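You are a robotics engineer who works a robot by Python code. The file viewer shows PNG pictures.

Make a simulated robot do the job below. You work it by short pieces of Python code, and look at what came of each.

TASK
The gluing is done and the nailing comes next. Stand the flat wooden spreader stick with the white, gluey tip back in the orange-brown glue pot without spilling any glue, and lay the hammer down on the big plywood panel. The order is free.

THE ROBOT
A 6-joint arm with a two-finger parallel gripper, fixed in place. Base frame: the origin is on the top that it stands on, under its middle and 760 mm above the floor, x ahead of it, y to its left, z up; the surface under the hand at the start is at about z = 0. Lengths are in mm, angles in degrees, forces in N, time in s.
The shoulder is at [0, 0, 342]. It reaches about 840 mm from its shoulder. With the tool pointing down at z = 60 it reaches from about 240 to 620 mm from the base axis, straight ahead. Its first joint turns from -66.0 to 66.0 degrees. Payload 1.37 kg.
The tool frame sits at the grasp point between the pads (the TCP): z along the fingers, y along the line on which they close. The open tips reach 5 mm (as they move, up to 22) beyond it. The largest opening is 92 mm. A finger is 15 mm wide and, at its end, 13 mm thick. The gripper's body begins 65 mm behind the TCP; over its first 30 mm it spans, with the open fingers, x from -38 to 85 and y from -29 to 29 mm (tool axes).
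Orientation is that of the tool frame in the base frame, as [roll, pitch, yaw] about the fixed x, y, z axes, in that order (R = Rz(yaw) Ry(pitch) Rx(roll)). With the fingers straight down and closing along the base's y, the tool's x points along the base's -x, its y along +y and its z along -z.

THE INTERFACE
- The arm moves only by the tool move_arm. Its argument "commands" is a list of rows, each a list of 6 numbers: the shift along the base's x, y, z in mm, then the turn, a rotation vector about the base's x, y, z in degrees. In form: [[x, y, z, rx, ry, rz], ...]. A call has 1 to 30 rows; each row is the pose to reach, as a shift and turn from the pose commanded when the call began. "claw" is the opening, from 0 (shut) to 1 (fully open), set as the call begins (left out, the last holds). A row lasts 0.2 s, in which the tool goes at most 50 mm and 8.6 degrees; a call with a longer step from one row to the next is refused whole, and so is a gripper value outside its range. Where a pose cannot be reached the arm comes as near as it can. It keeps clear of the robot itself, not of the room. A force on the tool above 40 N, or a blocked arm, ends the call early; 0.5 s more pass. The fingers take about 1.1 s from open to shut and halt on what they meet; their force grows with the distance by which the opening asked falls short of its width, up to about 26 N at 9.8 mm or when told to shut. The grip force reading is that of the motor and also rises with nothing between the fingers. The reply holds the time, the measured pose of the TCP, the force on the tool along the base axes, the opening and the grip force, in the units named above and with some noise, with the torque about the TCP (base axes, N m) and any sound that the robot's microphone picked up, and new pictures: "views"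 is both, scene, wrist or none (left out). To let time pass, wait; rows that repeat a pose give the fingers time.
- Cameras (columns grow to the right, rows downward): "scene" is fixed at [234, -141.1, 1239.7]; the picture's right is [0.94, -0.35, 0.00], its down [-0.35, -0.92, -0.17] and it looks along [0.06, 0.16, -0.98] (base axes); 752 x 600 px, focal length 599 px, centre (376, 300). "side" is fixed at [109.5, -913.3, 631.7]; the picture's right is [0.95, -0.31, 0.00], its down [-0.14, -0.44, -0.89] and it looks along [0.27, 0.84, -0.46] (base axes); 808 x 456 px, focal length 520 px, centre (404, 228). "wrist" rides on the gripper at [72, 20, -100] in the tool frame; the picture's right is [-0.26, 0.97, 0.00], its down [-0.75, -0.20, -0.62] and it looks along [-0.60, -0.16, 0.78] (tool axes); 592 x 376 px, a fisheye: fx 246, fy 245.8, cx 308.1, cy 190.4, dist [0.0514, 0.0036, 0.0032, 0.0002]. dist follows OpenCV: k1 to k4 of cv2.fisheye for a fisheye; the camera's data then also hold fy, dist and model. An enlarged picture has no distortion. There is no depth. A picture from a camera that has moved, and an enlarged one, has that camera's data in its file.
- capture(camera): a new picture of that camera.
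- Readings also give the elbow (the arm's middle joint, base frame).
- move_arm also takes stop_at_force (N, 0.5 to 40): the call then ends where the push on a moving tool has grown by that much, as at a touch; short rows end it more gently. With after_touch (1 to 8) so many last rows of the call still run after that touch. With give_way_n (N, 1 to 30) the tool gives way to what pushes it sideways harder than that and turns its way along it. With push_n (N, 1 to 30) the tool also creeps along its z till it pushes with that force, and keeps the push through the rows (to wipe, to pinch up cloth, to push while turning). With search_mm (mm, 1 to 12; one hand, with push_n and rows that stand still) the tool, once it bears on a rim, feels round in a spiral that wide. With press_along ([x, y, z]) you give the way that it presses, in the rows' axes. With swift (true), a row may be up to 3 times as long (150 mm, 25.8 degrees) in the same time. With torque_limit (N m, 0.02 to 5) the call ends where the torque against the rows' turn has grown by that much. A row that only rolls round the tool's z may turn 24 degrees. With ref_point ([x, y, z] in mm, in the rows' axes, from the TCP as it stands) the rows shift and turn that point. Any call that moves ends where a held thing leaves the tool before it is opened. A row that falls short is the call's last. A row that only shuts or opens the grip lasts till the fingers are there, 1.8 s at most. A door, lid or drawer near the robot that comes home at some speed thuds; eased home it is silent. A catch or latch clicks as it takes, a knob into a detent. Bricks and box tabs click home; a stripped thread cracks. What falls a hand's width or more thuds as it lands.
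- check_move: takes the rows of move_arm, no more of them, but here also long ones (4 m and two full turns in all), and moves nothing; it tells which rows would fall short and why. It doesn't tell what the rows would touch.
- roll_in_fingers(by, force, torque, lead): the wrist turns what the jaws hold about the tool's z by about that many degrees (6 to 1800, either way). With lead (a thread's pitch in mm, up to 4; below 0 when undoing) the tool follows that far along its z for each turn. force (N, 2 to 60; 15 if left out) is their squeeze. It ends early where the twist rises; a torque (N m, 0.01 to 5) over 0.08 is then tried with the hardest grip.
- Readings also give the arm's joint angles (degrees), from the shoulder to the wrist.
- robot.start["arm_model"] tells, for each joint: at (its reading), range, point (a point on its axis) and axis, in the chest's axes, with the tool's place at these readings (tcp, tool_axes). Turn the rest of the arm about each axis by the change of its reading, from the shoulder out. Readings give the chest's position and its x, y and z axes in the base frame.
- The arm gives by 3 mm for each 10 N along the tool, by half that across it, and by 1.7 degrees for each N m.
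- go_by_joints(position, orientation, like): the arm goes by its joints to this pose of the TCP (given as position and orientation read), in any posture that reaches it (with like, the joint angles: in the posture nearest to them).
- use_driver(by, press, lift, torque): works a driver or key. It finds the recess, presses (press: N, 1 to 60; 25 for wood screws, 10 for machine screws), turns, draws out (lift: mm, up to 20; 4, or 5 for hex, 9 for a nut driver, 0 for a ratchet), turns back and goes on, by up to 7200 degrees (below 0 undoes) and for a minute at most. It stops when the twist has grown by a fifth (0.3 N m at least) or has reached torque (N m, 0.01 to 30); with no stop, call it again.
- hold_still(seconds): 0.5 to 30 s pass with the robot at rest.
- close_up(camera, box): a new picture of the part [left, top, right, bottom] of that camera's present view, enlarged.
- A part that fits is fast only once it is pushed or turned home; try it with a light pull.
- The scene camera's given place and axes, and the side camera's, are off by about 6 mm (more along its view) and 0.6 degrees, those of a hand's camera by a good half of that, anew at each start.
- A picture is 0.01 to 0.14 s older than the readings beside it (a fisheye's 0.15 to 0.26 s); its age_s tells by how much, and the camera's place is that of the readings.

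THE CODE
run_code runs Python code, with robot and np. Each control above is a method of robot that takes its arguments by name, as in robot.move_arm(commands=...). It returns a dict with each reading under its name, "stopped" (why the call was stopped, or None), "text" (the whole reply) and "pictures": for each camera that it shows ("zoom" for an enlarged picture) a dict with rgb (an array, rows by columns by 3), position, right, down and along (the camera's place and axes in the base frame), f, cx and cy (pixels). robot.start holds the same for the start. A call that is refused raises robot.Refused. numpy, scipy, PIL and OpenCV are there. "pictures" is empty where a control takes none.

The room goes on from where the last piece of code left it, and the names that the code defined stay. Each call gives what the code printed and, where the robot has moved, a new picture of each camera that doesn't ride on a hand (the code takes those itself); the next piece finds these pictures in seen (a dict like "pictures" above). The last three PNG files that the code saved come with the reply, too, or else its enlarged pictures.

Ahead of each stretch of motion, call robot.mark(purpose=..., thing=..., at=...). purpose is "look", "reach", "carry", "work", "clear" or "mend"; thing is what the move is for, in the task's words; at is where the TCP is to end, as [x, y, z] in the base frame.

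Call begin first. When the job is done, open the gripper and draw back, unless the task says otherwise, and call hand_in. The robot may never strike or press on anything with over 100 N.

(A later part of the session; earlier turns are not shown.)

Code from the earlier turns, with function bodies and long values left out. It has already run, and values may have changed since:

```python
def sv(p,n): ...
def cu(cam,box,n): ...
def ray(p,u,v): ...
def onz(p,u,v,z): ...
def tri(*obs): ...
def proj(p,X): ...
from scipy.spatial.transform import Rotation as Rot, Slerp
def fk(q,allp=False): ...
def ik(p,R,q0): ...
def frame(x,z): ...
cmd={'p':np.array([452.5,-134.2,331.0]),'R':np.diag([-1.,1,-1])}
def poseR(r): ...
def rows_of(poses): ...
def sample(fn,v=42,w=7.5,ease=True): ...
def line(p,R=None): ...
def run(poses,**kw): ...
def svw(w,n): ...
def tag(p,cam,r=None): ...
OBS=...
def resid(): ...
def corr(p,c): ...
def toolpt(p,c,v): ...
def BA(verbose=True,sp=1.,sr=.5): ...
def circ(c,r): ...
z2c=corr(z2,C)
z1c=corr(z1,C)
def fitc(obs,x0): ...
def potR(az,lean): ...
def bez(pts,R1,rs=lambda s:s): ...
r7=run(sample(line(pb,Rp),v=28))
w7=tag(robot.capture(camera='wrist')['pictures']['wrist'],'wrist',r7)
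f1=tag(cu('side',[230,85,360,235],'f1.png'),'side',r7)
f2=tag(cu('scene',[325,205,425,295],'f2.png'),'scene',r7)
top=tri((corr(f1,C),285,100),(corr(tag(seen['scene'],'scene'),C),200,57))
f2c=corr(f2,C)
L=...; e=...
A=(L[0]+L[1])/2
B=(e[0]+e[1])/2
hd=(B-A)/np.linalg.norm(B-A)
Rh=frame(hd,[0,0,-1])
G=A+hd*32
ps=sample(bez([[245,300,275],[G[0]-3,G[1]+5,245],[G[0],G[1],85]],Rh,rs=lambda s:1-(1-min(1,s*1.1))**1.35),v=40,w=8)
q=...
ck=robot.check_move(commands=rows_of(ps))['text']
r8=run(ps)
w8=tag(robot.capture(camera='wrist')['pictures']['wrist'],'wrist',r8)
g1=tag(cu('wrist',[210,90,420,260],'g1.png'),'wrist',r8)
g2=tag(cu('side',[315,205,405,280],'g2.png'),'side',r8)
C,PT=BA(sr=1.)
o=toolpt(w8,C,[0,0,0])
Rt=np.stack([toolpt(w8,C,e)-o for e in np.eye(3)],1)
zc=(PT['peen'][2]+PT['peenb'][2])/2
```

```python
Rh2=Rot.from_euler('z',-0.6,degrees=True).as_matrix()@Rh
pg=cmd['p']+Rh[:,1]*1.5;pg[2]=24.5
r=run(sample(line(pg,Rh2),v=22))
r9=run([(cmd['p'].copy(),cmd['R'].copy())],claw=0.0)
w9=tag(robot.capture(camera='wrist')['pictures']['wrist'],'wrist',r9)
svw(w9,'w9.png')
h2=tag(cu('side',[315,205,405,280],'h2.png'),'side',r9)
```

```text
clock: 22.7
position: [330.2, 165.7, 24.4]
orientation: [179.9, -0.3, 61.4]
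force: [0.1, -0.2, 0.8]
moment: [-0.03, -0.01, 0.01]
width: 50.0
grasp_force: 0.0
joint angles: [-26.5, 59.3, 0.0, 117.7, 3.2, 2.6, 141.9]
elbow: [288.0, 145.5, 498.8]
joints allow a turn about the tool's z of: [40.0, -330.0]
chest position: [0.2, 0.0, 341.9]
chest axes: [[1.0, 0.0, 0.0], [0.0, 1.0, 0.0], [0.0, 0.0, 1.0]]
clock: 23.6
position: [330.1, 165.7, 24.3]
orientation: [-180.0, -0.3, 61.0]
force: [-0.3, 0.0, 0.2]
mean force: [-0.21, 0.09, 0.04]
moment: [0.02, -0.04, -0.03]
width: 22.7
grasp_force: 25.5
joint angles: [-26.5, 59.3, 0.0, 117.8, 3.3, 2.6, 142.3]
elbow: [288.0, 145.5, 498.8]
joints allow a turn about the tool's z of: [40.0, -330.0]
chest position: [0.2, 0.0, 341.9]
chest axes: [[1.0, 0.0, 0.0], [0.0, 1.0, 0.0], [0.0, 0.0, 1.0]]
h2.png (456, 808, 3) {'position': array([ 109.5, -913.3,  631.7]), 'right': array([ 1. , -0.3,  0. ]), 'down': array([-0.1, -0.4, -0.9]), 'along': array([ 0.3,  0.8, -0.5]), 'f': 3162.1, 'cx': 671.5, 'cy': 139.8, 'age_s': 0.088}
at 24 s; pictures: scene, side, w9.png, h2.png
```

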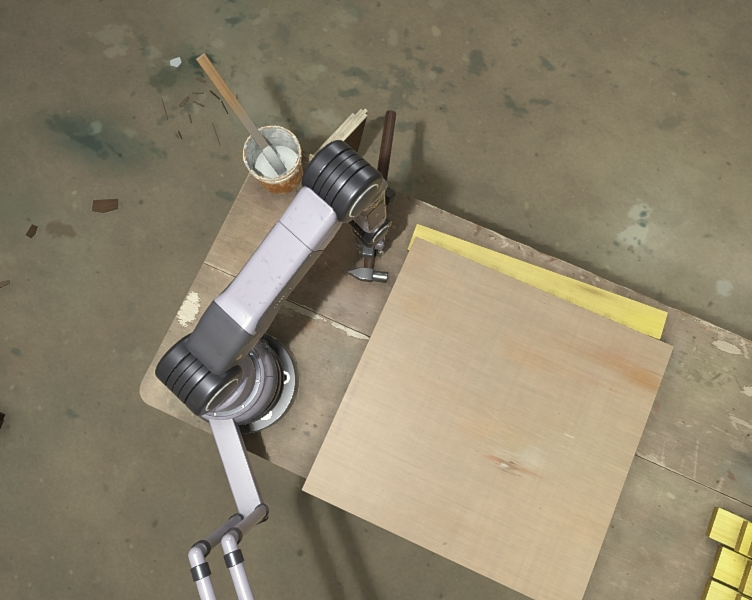

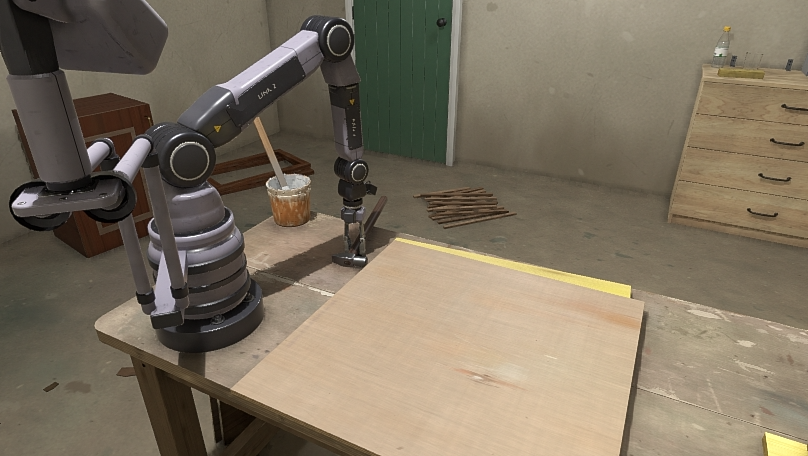

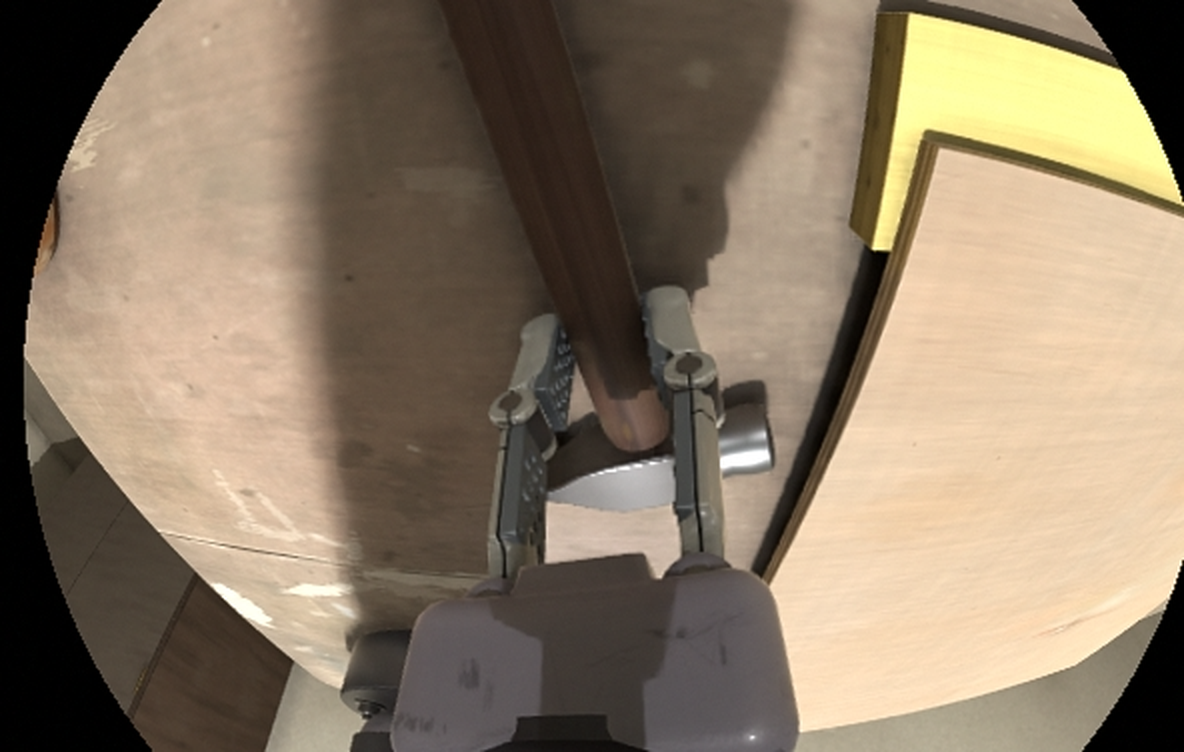

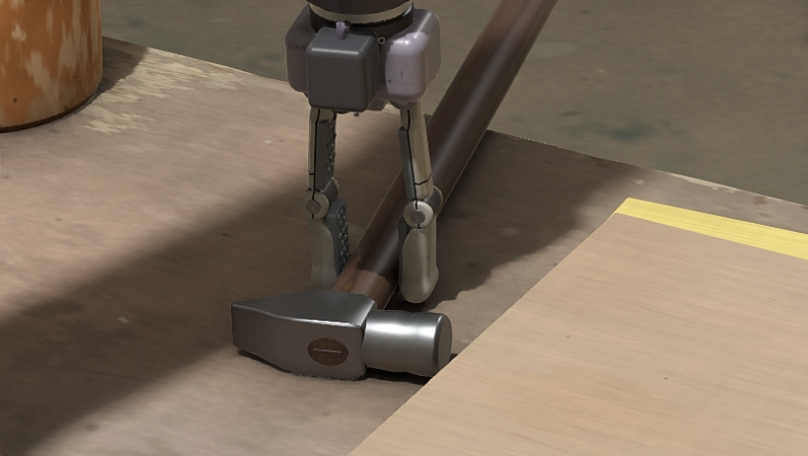

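```python
robot.mark(purpose='carry',thing='hammer',at=[375,-315,51])
r10=run(sample(line(cmd['p']+[0,0,65]),v=22))
w10=tag(robot.capture(camera='wrist')['pictures']['wrist'],'wrist',r10)
svw(w10,'w10.png')
i2=tag(cu('side',[300,155,420,280],'i2.png'),'side',r10)
```

```text
clock: 24.9
position: [330.8, 164.7, 90.8]
orientation: [-180.0, -0.3, 61.0]
force: [-0.5, -1.1, -0.5]
moment: [0.0, 0.02, -0.02]
width: 23.2
grasp_force: 0.1
joint angles: [-26.5, 48.7, 0.0, 121.3, 0.9, 9.8, 144.6]
elbow: [257.8, 132.0, 555.0]
joints allow a turn about the tool's z of: [30.0, -320.0]
chest position: [0.2, 0.0, 341.9]
chest axes: [[1.0, 0.0, 0.0], [0.0, 1.0, 0.0], [0.0, 0.0, 1.0]]
i2.png (456, 808, 3) {'position': array([ 109.5, -913.3,  631.7]), 'right': array([ 1. , -0.3,  0. ]), 'down': array([-0.1, -0.4, -0.9]), 'along': array([ 0.3,  0.8, -0.5]), 'f': 1897.2, 'cx': 564.5, 'cy': 266.3, 'age_s': 0.091}
at 25 s; pictures: scene, side, w10.png, i2.png
```

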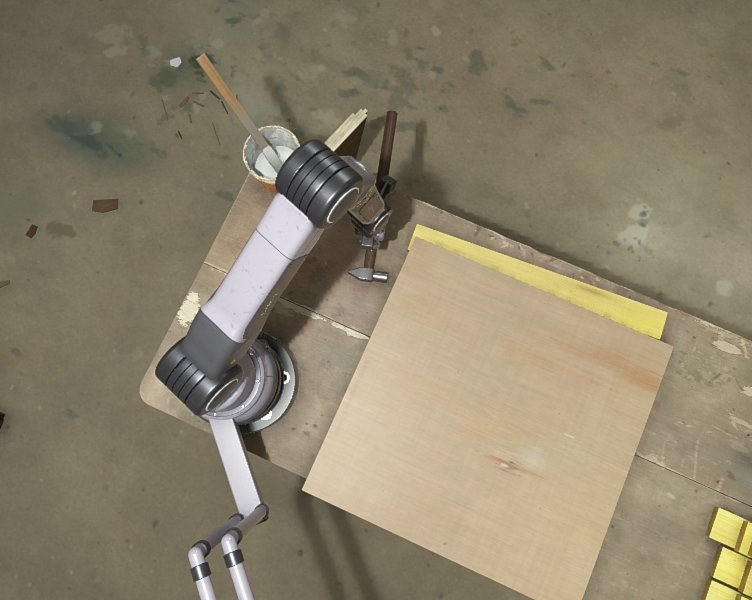

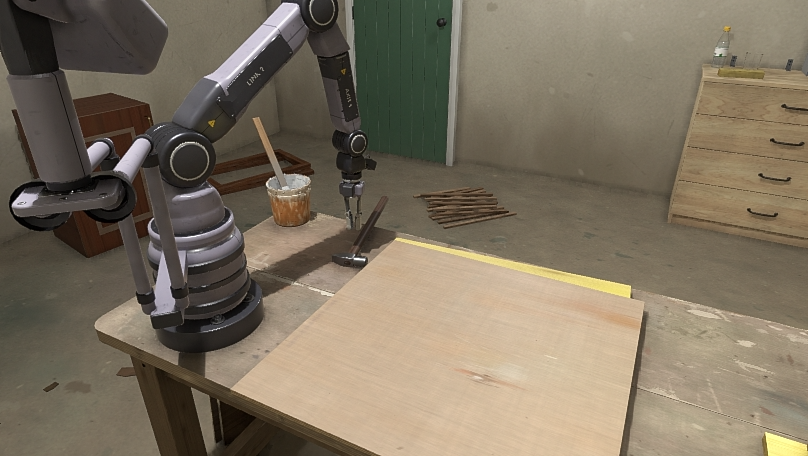

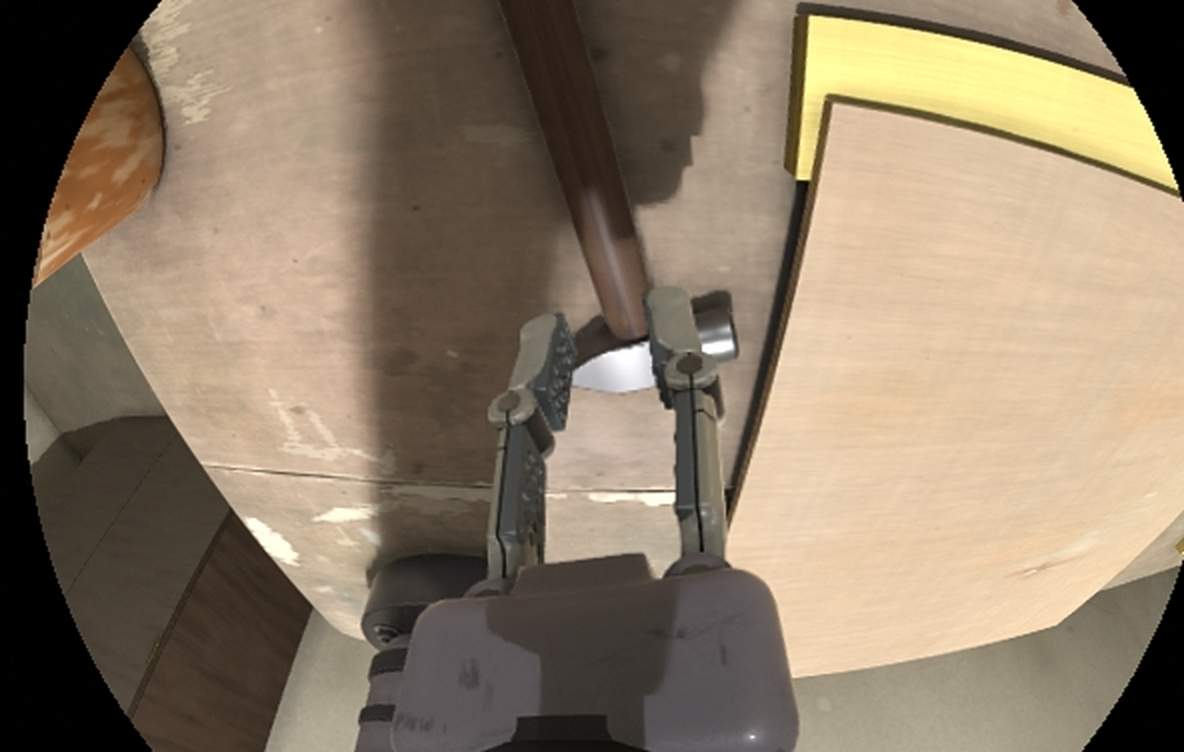

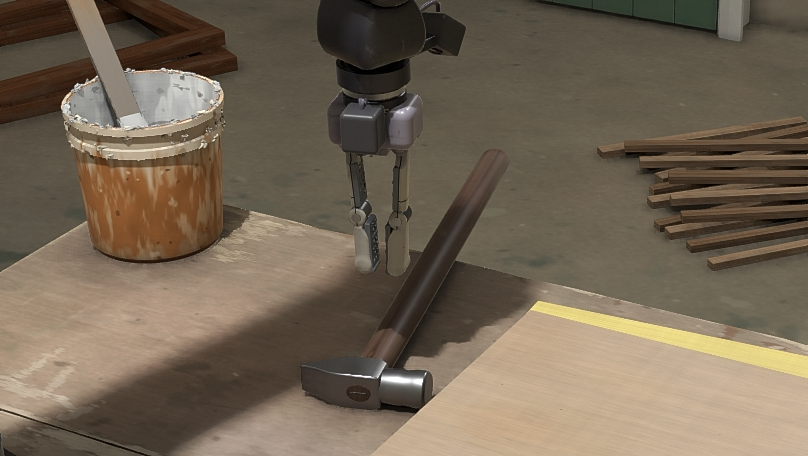

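```python
print({k:v for k,v in r10.items() if k not in('pictures','text')})
NK=6;w9['k']=4;w10['k']=5
OBS['pc1']+=[(w9,937/2,148/2),(w10,833/2,103/2)]
OBS['yc1']+=[(w9,908/2,13/2),(w10,808/2,15/2)]
OBS['bs1']+=[(w9,348/2,278/2),(w10,415/2,208/2)]
OBS['bs2']=[(f2,461,234),(w9,691/2,195/2)]
OBS['bs3']=[(f2,567,226),(w9,805/2,144/2)]
OBS['bs4']=[(f2,47,389),(w9,414/2,448/2),(w10,452/2,353/2),(h2,122,319)]
C,PT=BA(sr=1.)
for w in (w9,w10):
    o=toolpt(w,C,[0,0,0]);Rt=np.stack([toolpt(w,C,e)-o for e in np.eye(3)],1)
    for n in ['peen','peenb','bs1','bs2','bs3','bs4','pc1']: print(n,Rt.T@(PT[n]-o))
for p,a,b in [(w10,499/2,0),(w10,573/2,0),(w10,575/2,225/2),(w10,634/2,220/2)]:
    print(Rt.T@(onz(corr(p,C),a,b,6)-o))
```

```text
{'stopped': None, 'clock': 24.9, 'position': [330.8, 164.7, 90.8], 'orientation': [-180.0, -0.3, 61.0], 'force': [-0.5, -1.1, -0.5], 'moment': [0.0, 0.02, -0.02], 'width': 23.2, 'grasp_force': 0.1, 'joint angles': [-26.5, 48.7, 0.0, 121.3, 0.9, 9.8, 144.6], 'elbow': [257.8, 132.0, 555.0], "joints allow a turn about the tool's z of": [30.0, -320.0], 'chest position': [0.2, 0.0, 341.9], 'chest axes': [[1.0, 0.0, 0.0], [0.0, 1.0, 0.0], [0.0, 0.0, 1.0]]}
rms 0.5256549637309693 max 2.001319006468833
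[[-1.41, -0.29, 4.79, -0.04, -0.28, 0.48], [-5.65, 1.58, 3.71, 0.44, 0.21, 0.12], [3.07, -2.41, -4.94, -0.03, 0.07, -0.03], [0.1, 0.3, -0.38, 0.18, -0.33, -0.09], [1.45, -1.08, 0.38, -0.88, 0.02, 1.75], [0.56, -0.0, 0.59, -0.08, 0.23, 0.12], [-0.54, -1.01, 1.27, -0.1, 0.14, -0.25], [-1.0, 0.86, -0.89, -0.19, 0.56, -0.09], [-0.05, 0.64, -0.69, 0.25, 0.53, -0.11]] [  4.8  22.5 -13.4   7.4   1.2]
tipA [ 409.8 -330.    30.9] [1.4 1.5 1.9]
tipB [ 427.4 -324.6   31.4] [1.4 1.5 1.9]
glueA [ 379.6 -226.8   28.1] [1.1 1.2 1.7]
glueB [ 395.6 -222.1   29.8] [1.1 1.2 1.7]
endA [316.9 -25.1  26.2] [0.8 0.9 1.5]
endB [334.6 -19.7  26.9] [0.8 0.9 1.5]
spot1 [373.9 -58.6  21.7] [0.8 0.8 1.5]
spot2 [ 333.6 -115.8   22. ] [0.9 0.9 1.5]
pc1 [429.9 158.6  20.8] [0.9 1.  1.8]
yc1 [443.6 185.3  11.9] [1.  1.  1.9]
pc2 [  34.5 -236.2   22.2] [1.8 1.7 1.9]
pc3 [ 829.3 -243.1   20.1] [2.4 2.1 2.7]
yc2 [ 853.  -176.8   11.7] [2.5 2.1 2.7]
peen [269.6 141.   17.1] [1.  1.  1.7]
hh1 [312.5 104.9  19.8] [1.3 1.8 2.4]
rim [211.9 404.3 104.7] [1.7 2.  2.9]
peenb [269.5 141.9  -1.3] [1.1 1.1 1.7]
bs1 [284.5 235.2  -3.6] [1.2 1.1 2. ]
bs2 [375.  178.5  -3.5] [0.9 1.  2.1]
bs3 [407.6 169.   -4.3] [0.9 1.  2.2]
bs4 [233.1 178.7  -3.7] [1.1 1.1 1.7]
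peen [-51.2 -39.5   6.7]
peenb [-50.5 -39.9  25.2]
bs1 [ 38.4 -72.1  27.5]
bs2 [32.8 34.5 26.6]
bs3 [40.4 67.6 27.2]
bs4 [-36.  -89.6  27.8]
pc1 [42.1 92.   1.8]
peen [-51.3 -40.9  73.2]
peenb [-50.8 -41.2  91.6]
bs1 [ 38.1 -73.4  94.7]
bs2 [32.6 33.2 93.4]
bs3 [40.2 66.3 94. ]
bs4 [-36.3 -90.9  94.5]
pc1 [42.  90.6 68.6]
[101.5  -9.2  84.7]
[93.4 14.5 84.4]
[13.1 -9.1 84.3]
[ 9.1 13.8 84. ]
at 25 s; pictures: none, as the robot has not moved
```

```python
pg=cmd['p']+Rh[:,1]*1.2;pg[2]=23.5
robot.mark(purpose='mend',thing='hammer',at=pg.tolist())
p0=cmd['p'].copy()
r=run([(p0+(pg-p0)*s,Rh2) for s in (.06,.18,.36,.6,.85,1)],claw=0.5)
assert r['width']>40 and not r['stopped']
r11=run([(cmd['p'].copy(),cmd['R'].copy())],claw=0.0)
w11=tag(robot.capture(camera='wrist')['pictures']['wrist'],'wrist',r11)
svw(w11,'w11.png')
h2=tag(cu('side',[315,205,405,280],'h2.png'),'side',r11)
```

```text
clock: 26.8
position: [332.6, 166.3, 23.9]
orientation: [179.9, -0.3, 61.0]
force: [-0.4, 0.5, -0.1]
moment: [-0.02, 0.03, -0.01]
width: 45.6
grasp_force: 0.1
joint angles: [-26.4, 59.5, 0.0, 117.4, 3.0, 2.7, 142.5]
elbow: [291.5, 143.8, 497.4]
joints allow a turn about the tool's z of: [40.0, -330.0]
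chest position: [0.2, 0.0, 341.9]
chest axes: [[1.0, 0.0, 0.0], [0.0, 1.0, 0.0], [0.0, 0.0, 1.0]]
clock: 27.8
position: [332.5, 166.2, 23.9]
orientation: [179.9, -0.3, 61.0]
force: [-0.5, -0.7, 0.2]
mean force: [0.16, -0.21, 0.63]
moment: [0.0, 0.02, -0.01]
width: 22.7
grasp_force: 25.2
joint angles: [-26.4, 59.5, 0.0, 117.5, 3.0, 2.7, 142.5]
elbow: [291.5, 143.8, 497.4]
joints allow a turn about the tool's z of: [40.0, -330.0]
chest position: [0.2, 0.0, 341.9]
chest axes: [[1.0, 0.0, 0.0], [0.0, 1.0, 0.0], [0.0, 0.0, 1.0]]
h2.png (456, 808, 3) {'position': array([ 109.5, -913.3,  631.7]), 'right': array([ 1. , -0.3,  0. ]), 'down': array([-0.1, -0.4, -0.9]), 'along': array([ 0.3,  0.8, -0.5]), 'f': 3162.1, 'cx': 671.5, 'cy': 139.8, 'age_s': 0.069}
at 28 s; pictures: scene, side, w11.png, h2.png
```

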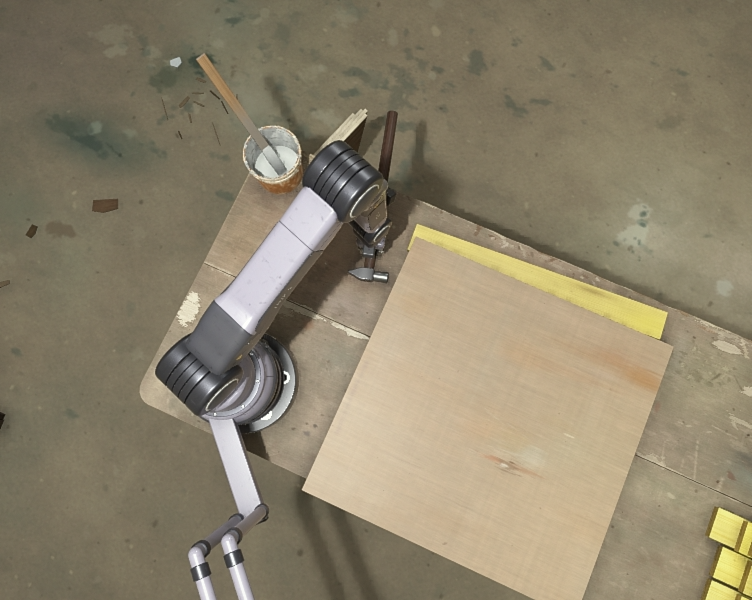

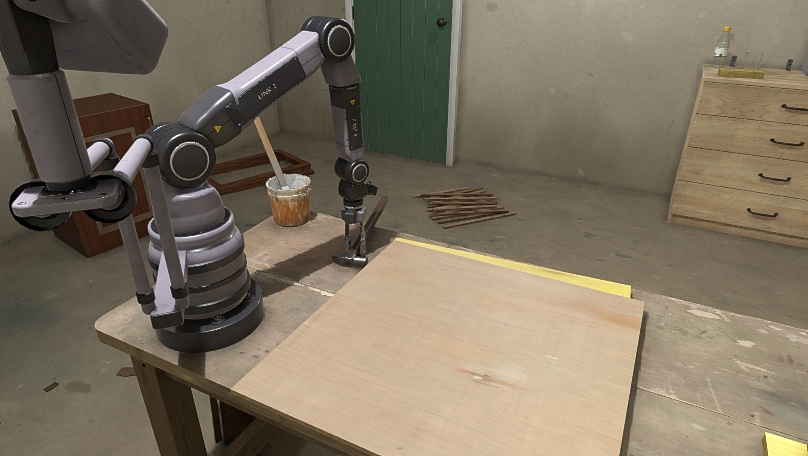

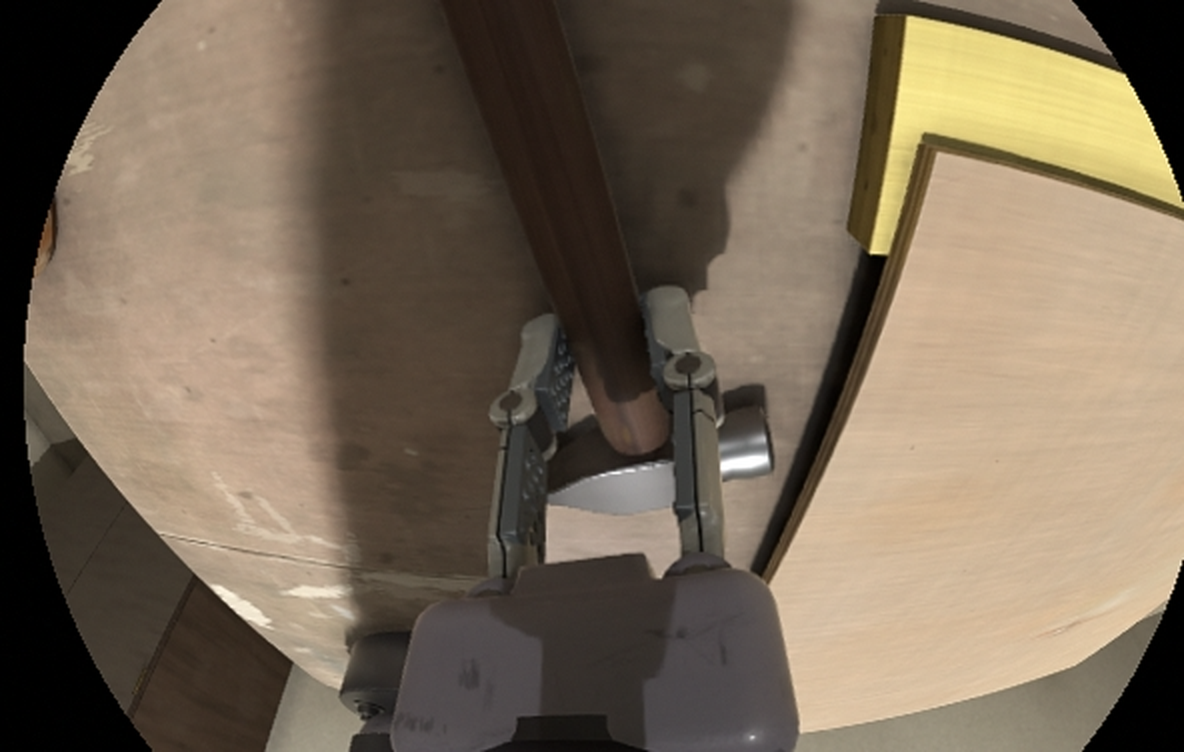

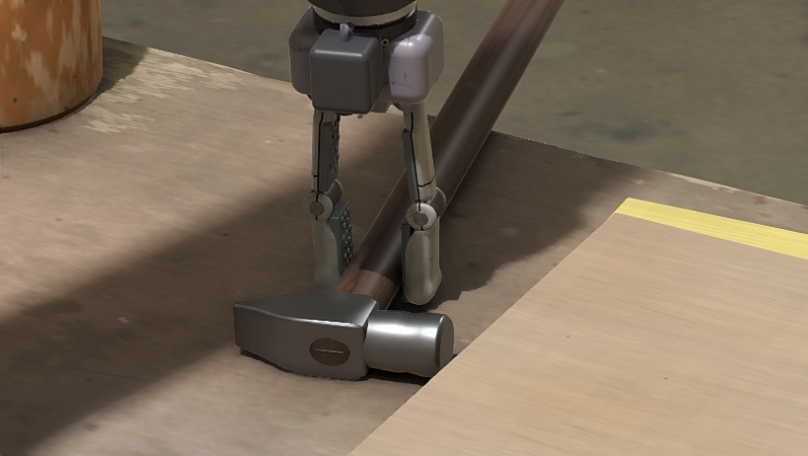

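```python
robot.mark(purpose='carry',thing='hammer',at=[375,-315,49])
p0=cmd['p'].copy()
r12=run([(p0+[0,0,d],Rh2) for d in (3,9,18,30,42,50)],claw=0.0)
w12=tag(robot.capture(camera='wrist')['pictures']['wrist'],'wrist',r12)
svw(w12,'w12.png')
i2=tag(cu('side',[300,155,420,280],'i2.png'),'side',r12)
```

```text
clock: 29.5
position: [331.1, 165.1, 74.8]
orientation: [-180.0, -0.4, 60.8]
force: [-0.3, 0.0, -4.0]
moment: [0.0, -0.01, 0.01]
width: 22.7
grasp_force: 25.5
joint angles: [-26.4, 51.2, 0.0, 120.5, 1.2, 7.9, 144.3]
elbow: [265.8, 131.8, 545.2]
joints allow a turn about the tool's z of: [30.0, -320.0]
chest position: [0.2, 0.0, 341.9]
chest axes: [[1.0, 0.0, 0.0], [0.0, 1.0, 0.0], [0.0, 0.0, 1.0]]
i2.png (456, 808, 3) {'position': array([ 109.5, -913.3,  631.7]), 'right': array([ 1. , -0.3,  0. ]), 'down': array([-0.1, -0.4, -0.9]), 'along': array([ 0.3,  0.8, -0.5]), 'f': 1897.2, 'cx': 564.5, 'cy': 266.3, 'age_s': 0.113}
at 29 s; pictures: scene, side, w12.png, i2.png
```

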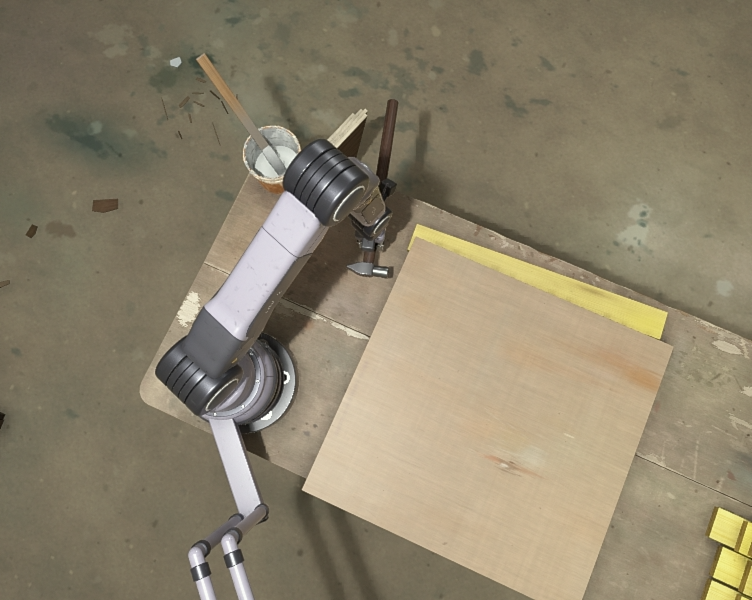

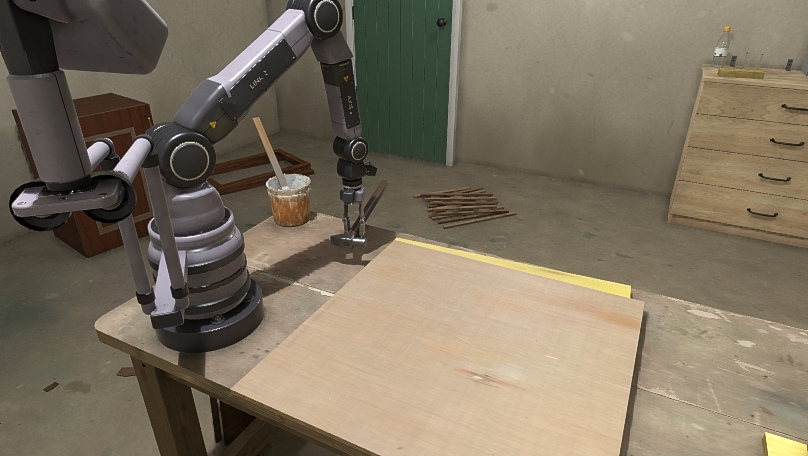

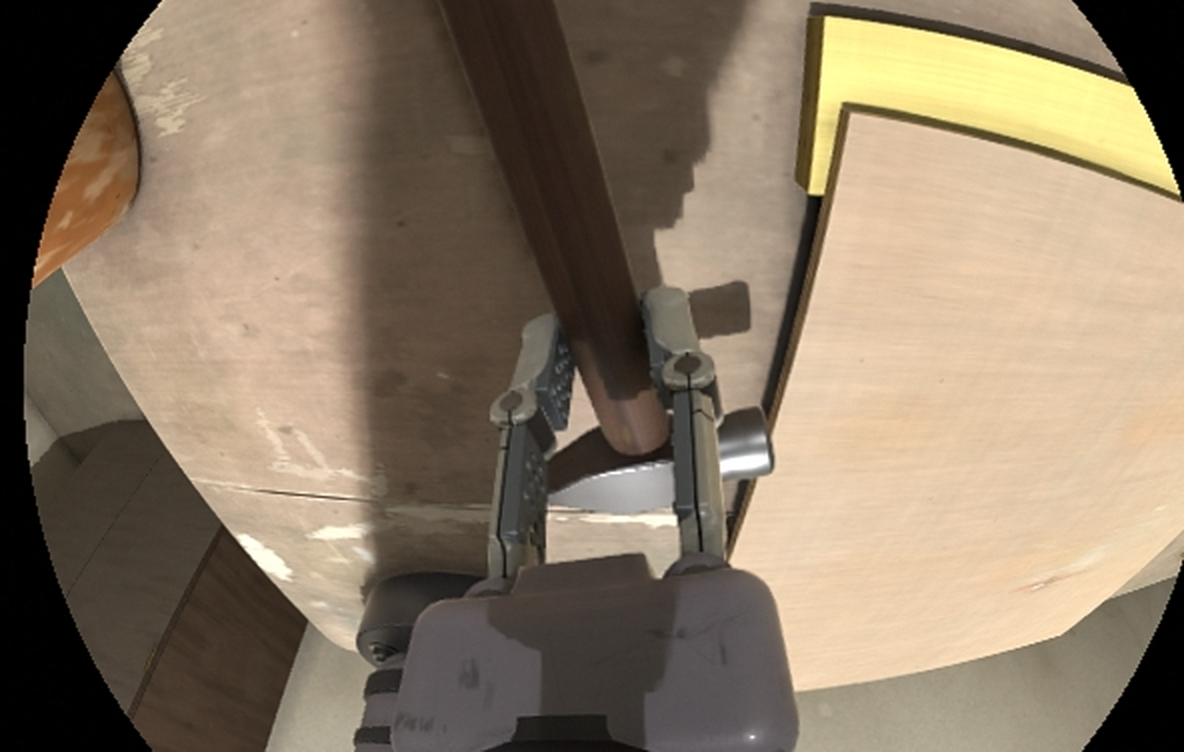

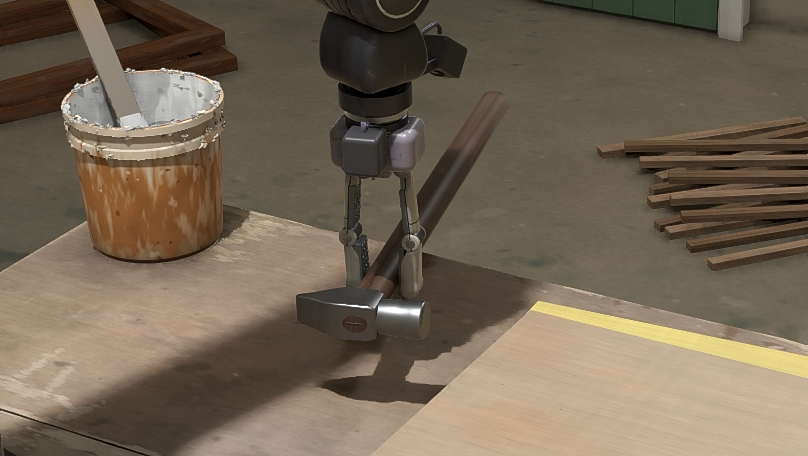

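```python
robot.mark(purpose='carry',thing='hammer',at=[362,-318,48])
ps=sample(bez([[337,90,98],[360,-290,98],[362,-318,57]],Rh2),v=36)
ck=robot.check_move(commands=rows_of(ps))['text'];print(len(ps),ck);assert 'every row' in ck
r=run(ps,claw=0.0)
assert not r['stopped'] and r['grasp_force']>15
p0=cmd['p'].copy()
r13=run([(p0+[0,0,-2.*i],Rh2) for i in range(1,8)],stop_at_force=4.5)
w13=tag(robot.capture(camera='wrist')['pictures']['wrist'],'wrist',r13)
svw(w13,'w13.png')
j2=tag(cu('side',[380,270,540,410],'j2.png'),'side',r13)
```

```text
15 every row is in reach
clock: 33.1
position: [362.3, -318.2, 55.8]
orientation: [-180.0, -0.4, 60.9]
force: [-1.0, 0.4, -3.4]
moment: [0.02, 0.02, -0.01]
width: 22.7
grasp_force: 26.0
joint angles: [41.5, 61.1, 0.0, 92.2, 0.8, 26.8, 76.9]
elbow: [244.4, -217.6, 486.6]
joints allow a turn about the tool's z of: [90.0, -250.0]
chest position: [0.2, 0.0, 341.9]
chest axes: [[1.0, 0.0, 0.0], [0.0, 1.0, 0.0], [0.0, 0.0, 1.0]]
clock: 34.8
position: [362.0, -317.8, 50.4]
orientation: [-180.0, -0.4, 60.8]
force: [-0.6, 0.2, -3.3]
moment: [0.07, -0.07, -0.02]
width: 22.7
grasp_force: 25.5
joint angles: [41.4, 62.0, 0.0, 91.6, 0.8, 26.4, 76.9]
elbow: [250.3, -218.2, 481.9]
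joints allow a turn about the tool's z of: [90.0, -250.0]
chest position: [0.2, 0.0, 341.9]
chest axes: [[1.0, 0.0, 0.0], [0.0, 1.0, 0.0], [0.0, 0.0, 1.0]]
stopped in row 6: the force on the tool changed by as much as was asked; the commanded pose now lies on the row's line, as far along as the tool got
j2.png (456, 808, 3) {'position': array([ 109.5, -913.3,  631.7]), 'right': array([ 1. , -0.3,  0. ]), 'down': array([-0.1, -0.4, -0.9]), 'along': array([ 0.3,  0.8, -0.5]), 'f': 1694.0, 'cx': 221.6, 'cy': -136.8, 'age_s': 0.056}
at 35 s; pictures: scene, side, w13.png, j2.png
```

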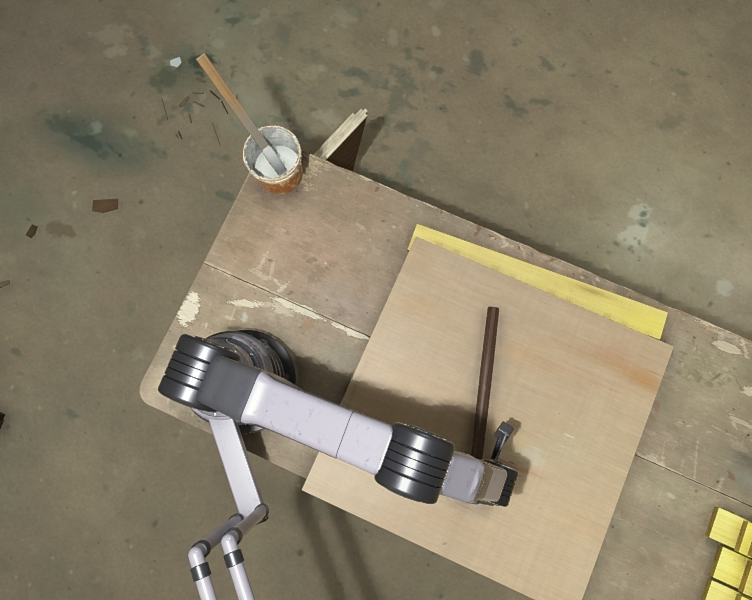

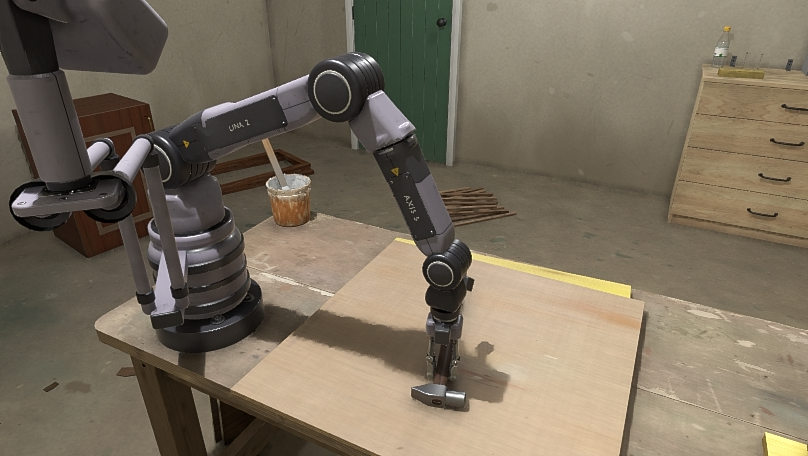

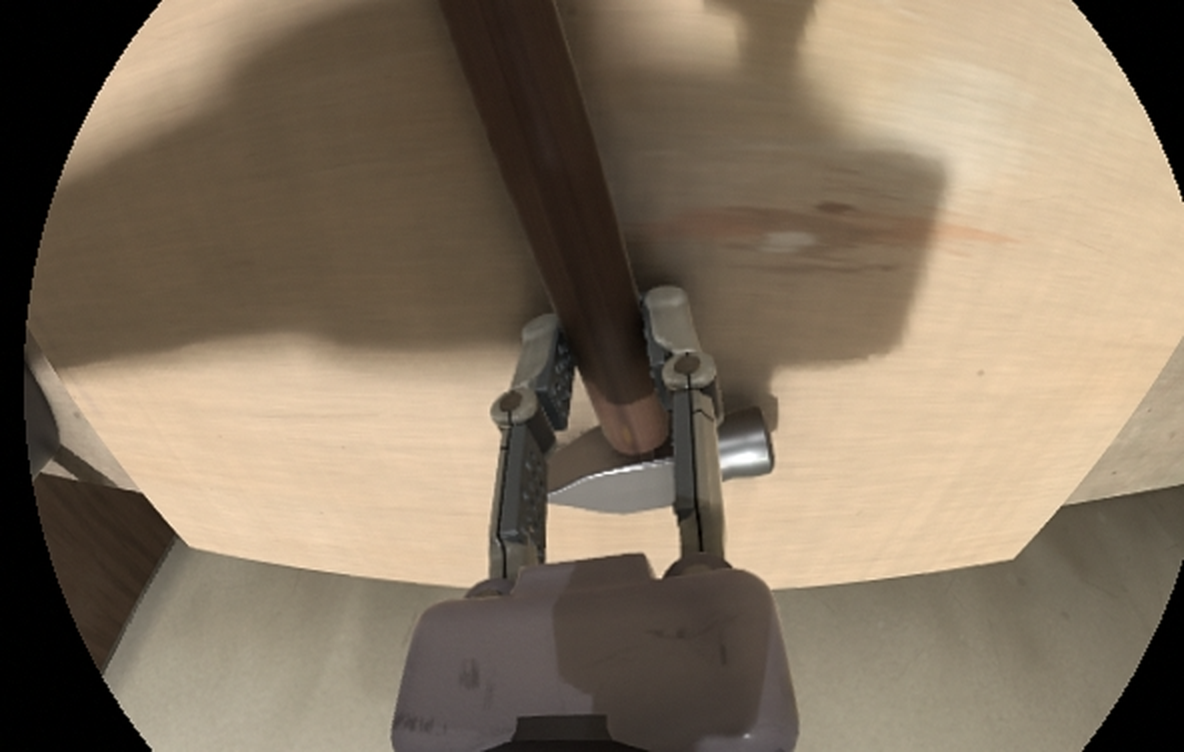

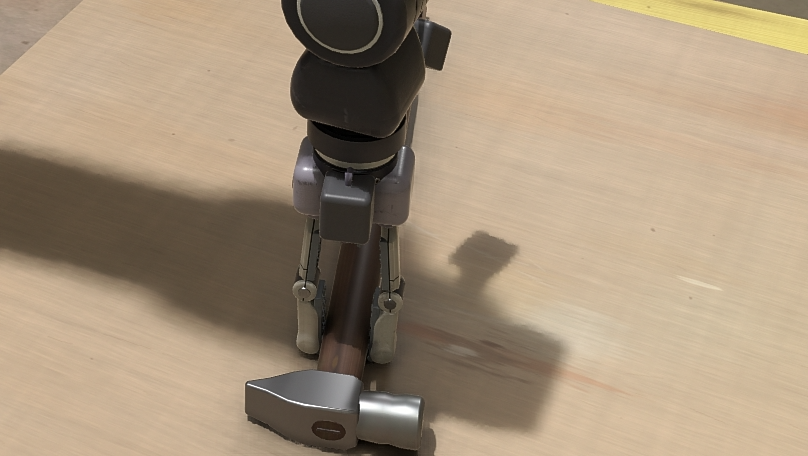

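```python
pe=cmd['p']+[0,0,150]
robot.mark(purpose='clear',thing='hammer',at=pe.tolist())
p0=cmd['p']+[0,0,-1.];R0=cmd['R'].copy()
r=run([(p0,R0)],claw=0.65)
assert r['width']>35
r14=run(sample(line(pe),v=38),claw=1.0)
k1=tag(cu('side',[225,100,345,240],'k1.png'),'side',r14)
k2=tag(cu('side',[330,250,580,430],'k2.png'),'side',r14)
k3=tag(cu('scene',[175,40,345,215],'k3.png'),'scene',r14)
```

```text
clock: 35.6
position: [363.0, -319.6, 49.6]
orientation: [179.9, -0.4, 60.9]
force: [0.1, 0.1, 0.5]
moment: [-0.01, -0.01, 0.01]
width: 60.2
grasp_force: 0.0
joint angles: [41.4, 62.2, 0.0, 91.6, 0.8, 26.3, 76.9]
elbow: [247.1, -217.1, 481.2]
joints allow a turn about the tool's z of: [90.0, -250.0]
chest position: [0.2, 0.0, 341.9]
chest axes: [[1.0, 0.0, 0.0], [0.0, 1.0, 0.0], [0.0, 0.0, 1.0]]
clock: 37.0
position: [363.2, -318.2, 200.1]
orientation: [179.9, -0.3, 60.8]
force: [-0.4, 0.5, -0.5]
moment: [-0.03, 0.02, -0.01]
width: 92.2
grasp_force: 0.1
joint angles: [41.4, 43.6, 0.0, 93.6, 0.5, 42.8, 77.3]
elbow: [203.0, -179.1, 582.5]
joints allow a turn about the tool's z of: [90.0, -250.0]
chest position: [0.2, 0.0, 341.9]
chest axes: [[1.0, 0.0, 0.0], [0.0, 1.0, 0.0], [0.0, 0.0, 1.0]]
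k1.png (456, 808, 3) {'position': array([ 109.5, -913.3,  631.7]), 'right': array([ 1. , -0.3,  0. ]), 'down': array([-0.1, -0.4, -0.9]), 'along': array([ 0.3,  0.8, -0.5]), 'f': 1694.0, 'cx': 791.6, 'cy': 416.9, 'age_s': 0.114}
k2.png (456, 808, 3) {'position': array([ 109.5, -913.3,  631.7]), 'right': array([ 1. , -0.3,  0. ]), 'down': array([-0.1, -0.4, -0.9]), 'along': array([ 0.3,  0.8, -0.5]), 'f': 1317.5, 'cx': 274.8, 'cy': -55.7, 'age_s': 0.114}
k3.png (600, 752, 3) {'position': array([ 234. , -141.1, 1239.7]), 'right': array([ 0.9, -0.4,  0. ]), 'down': array([-0.3, -0.9, -0.2]), 'along': array([ 0.1,  0.2, -1. ]), 'f': 2052.8, 'cx': 773.7, 'cy': 891.4, 'age_s': 0.072}
at 37 s; pictures: scene, side, k1.png, k2.png, k3.png
```

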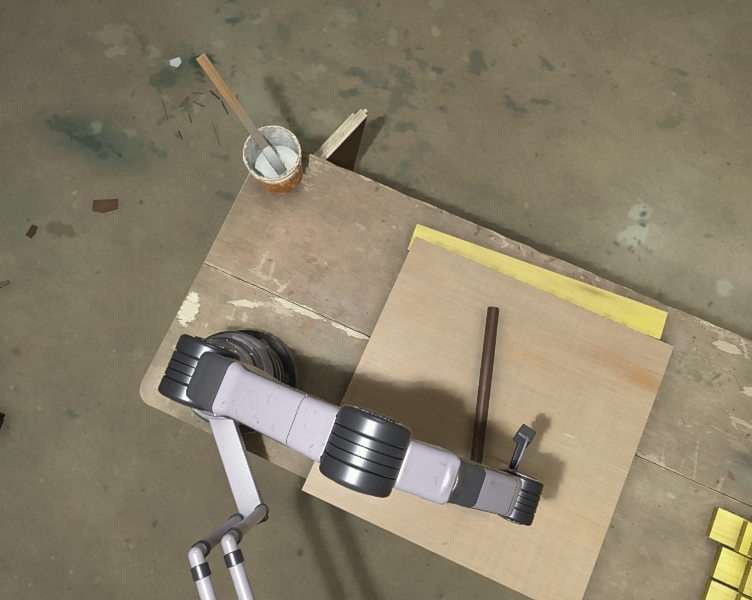

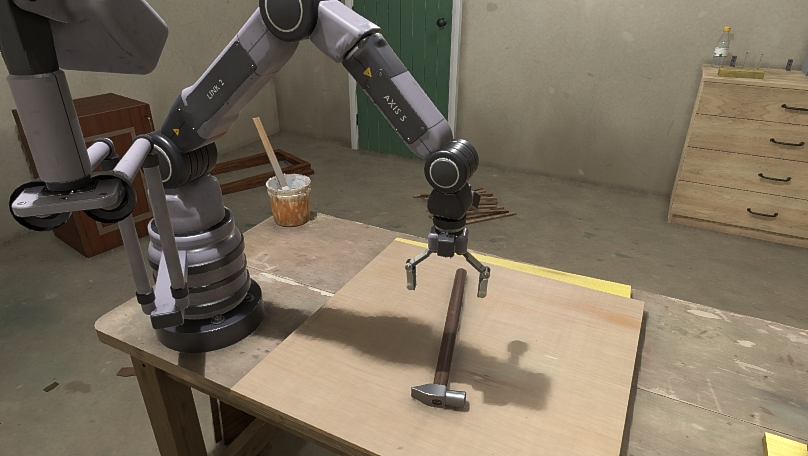

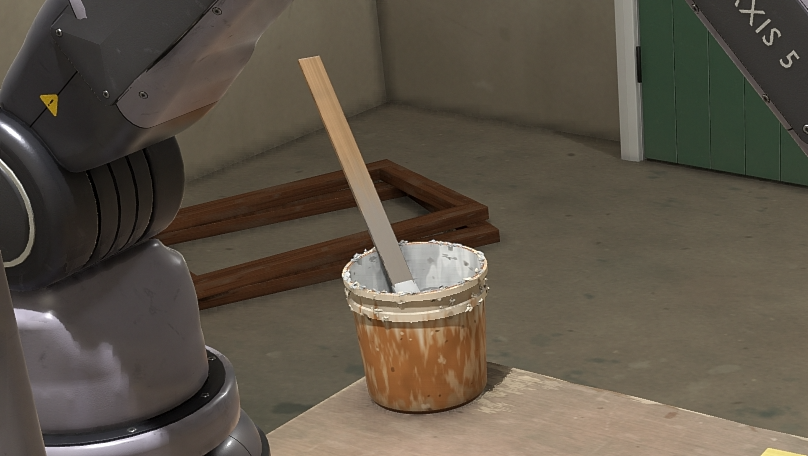

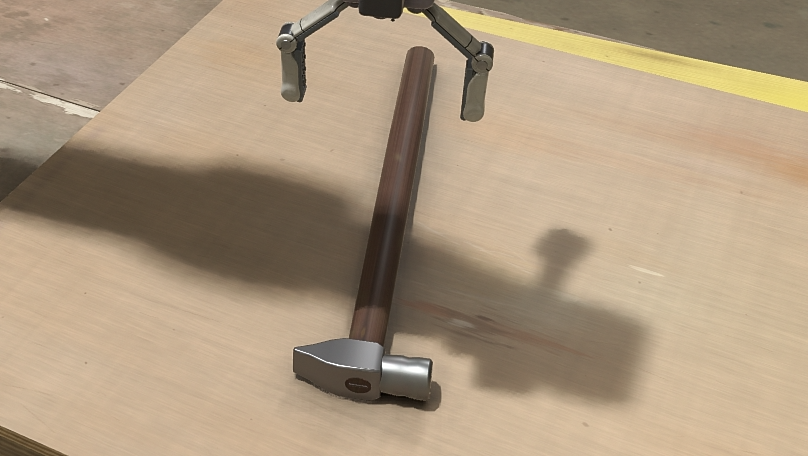

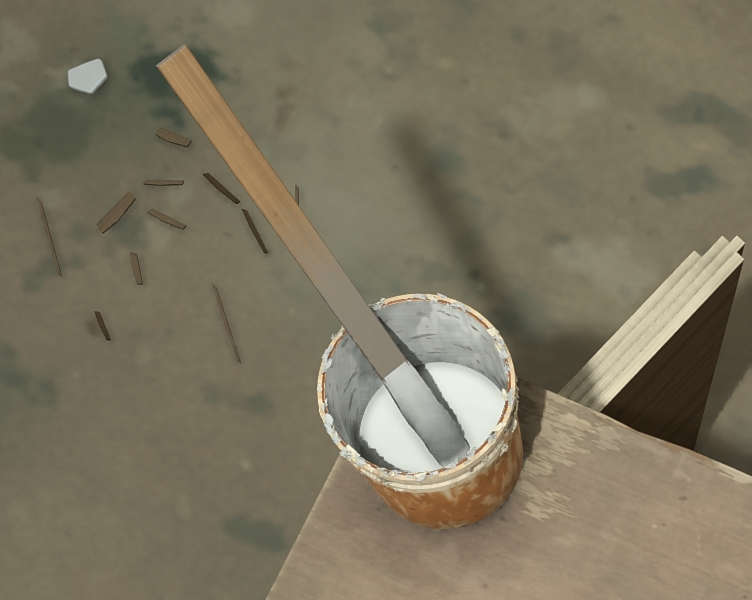

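Request:
hand_in()

```text
Handed in.
```

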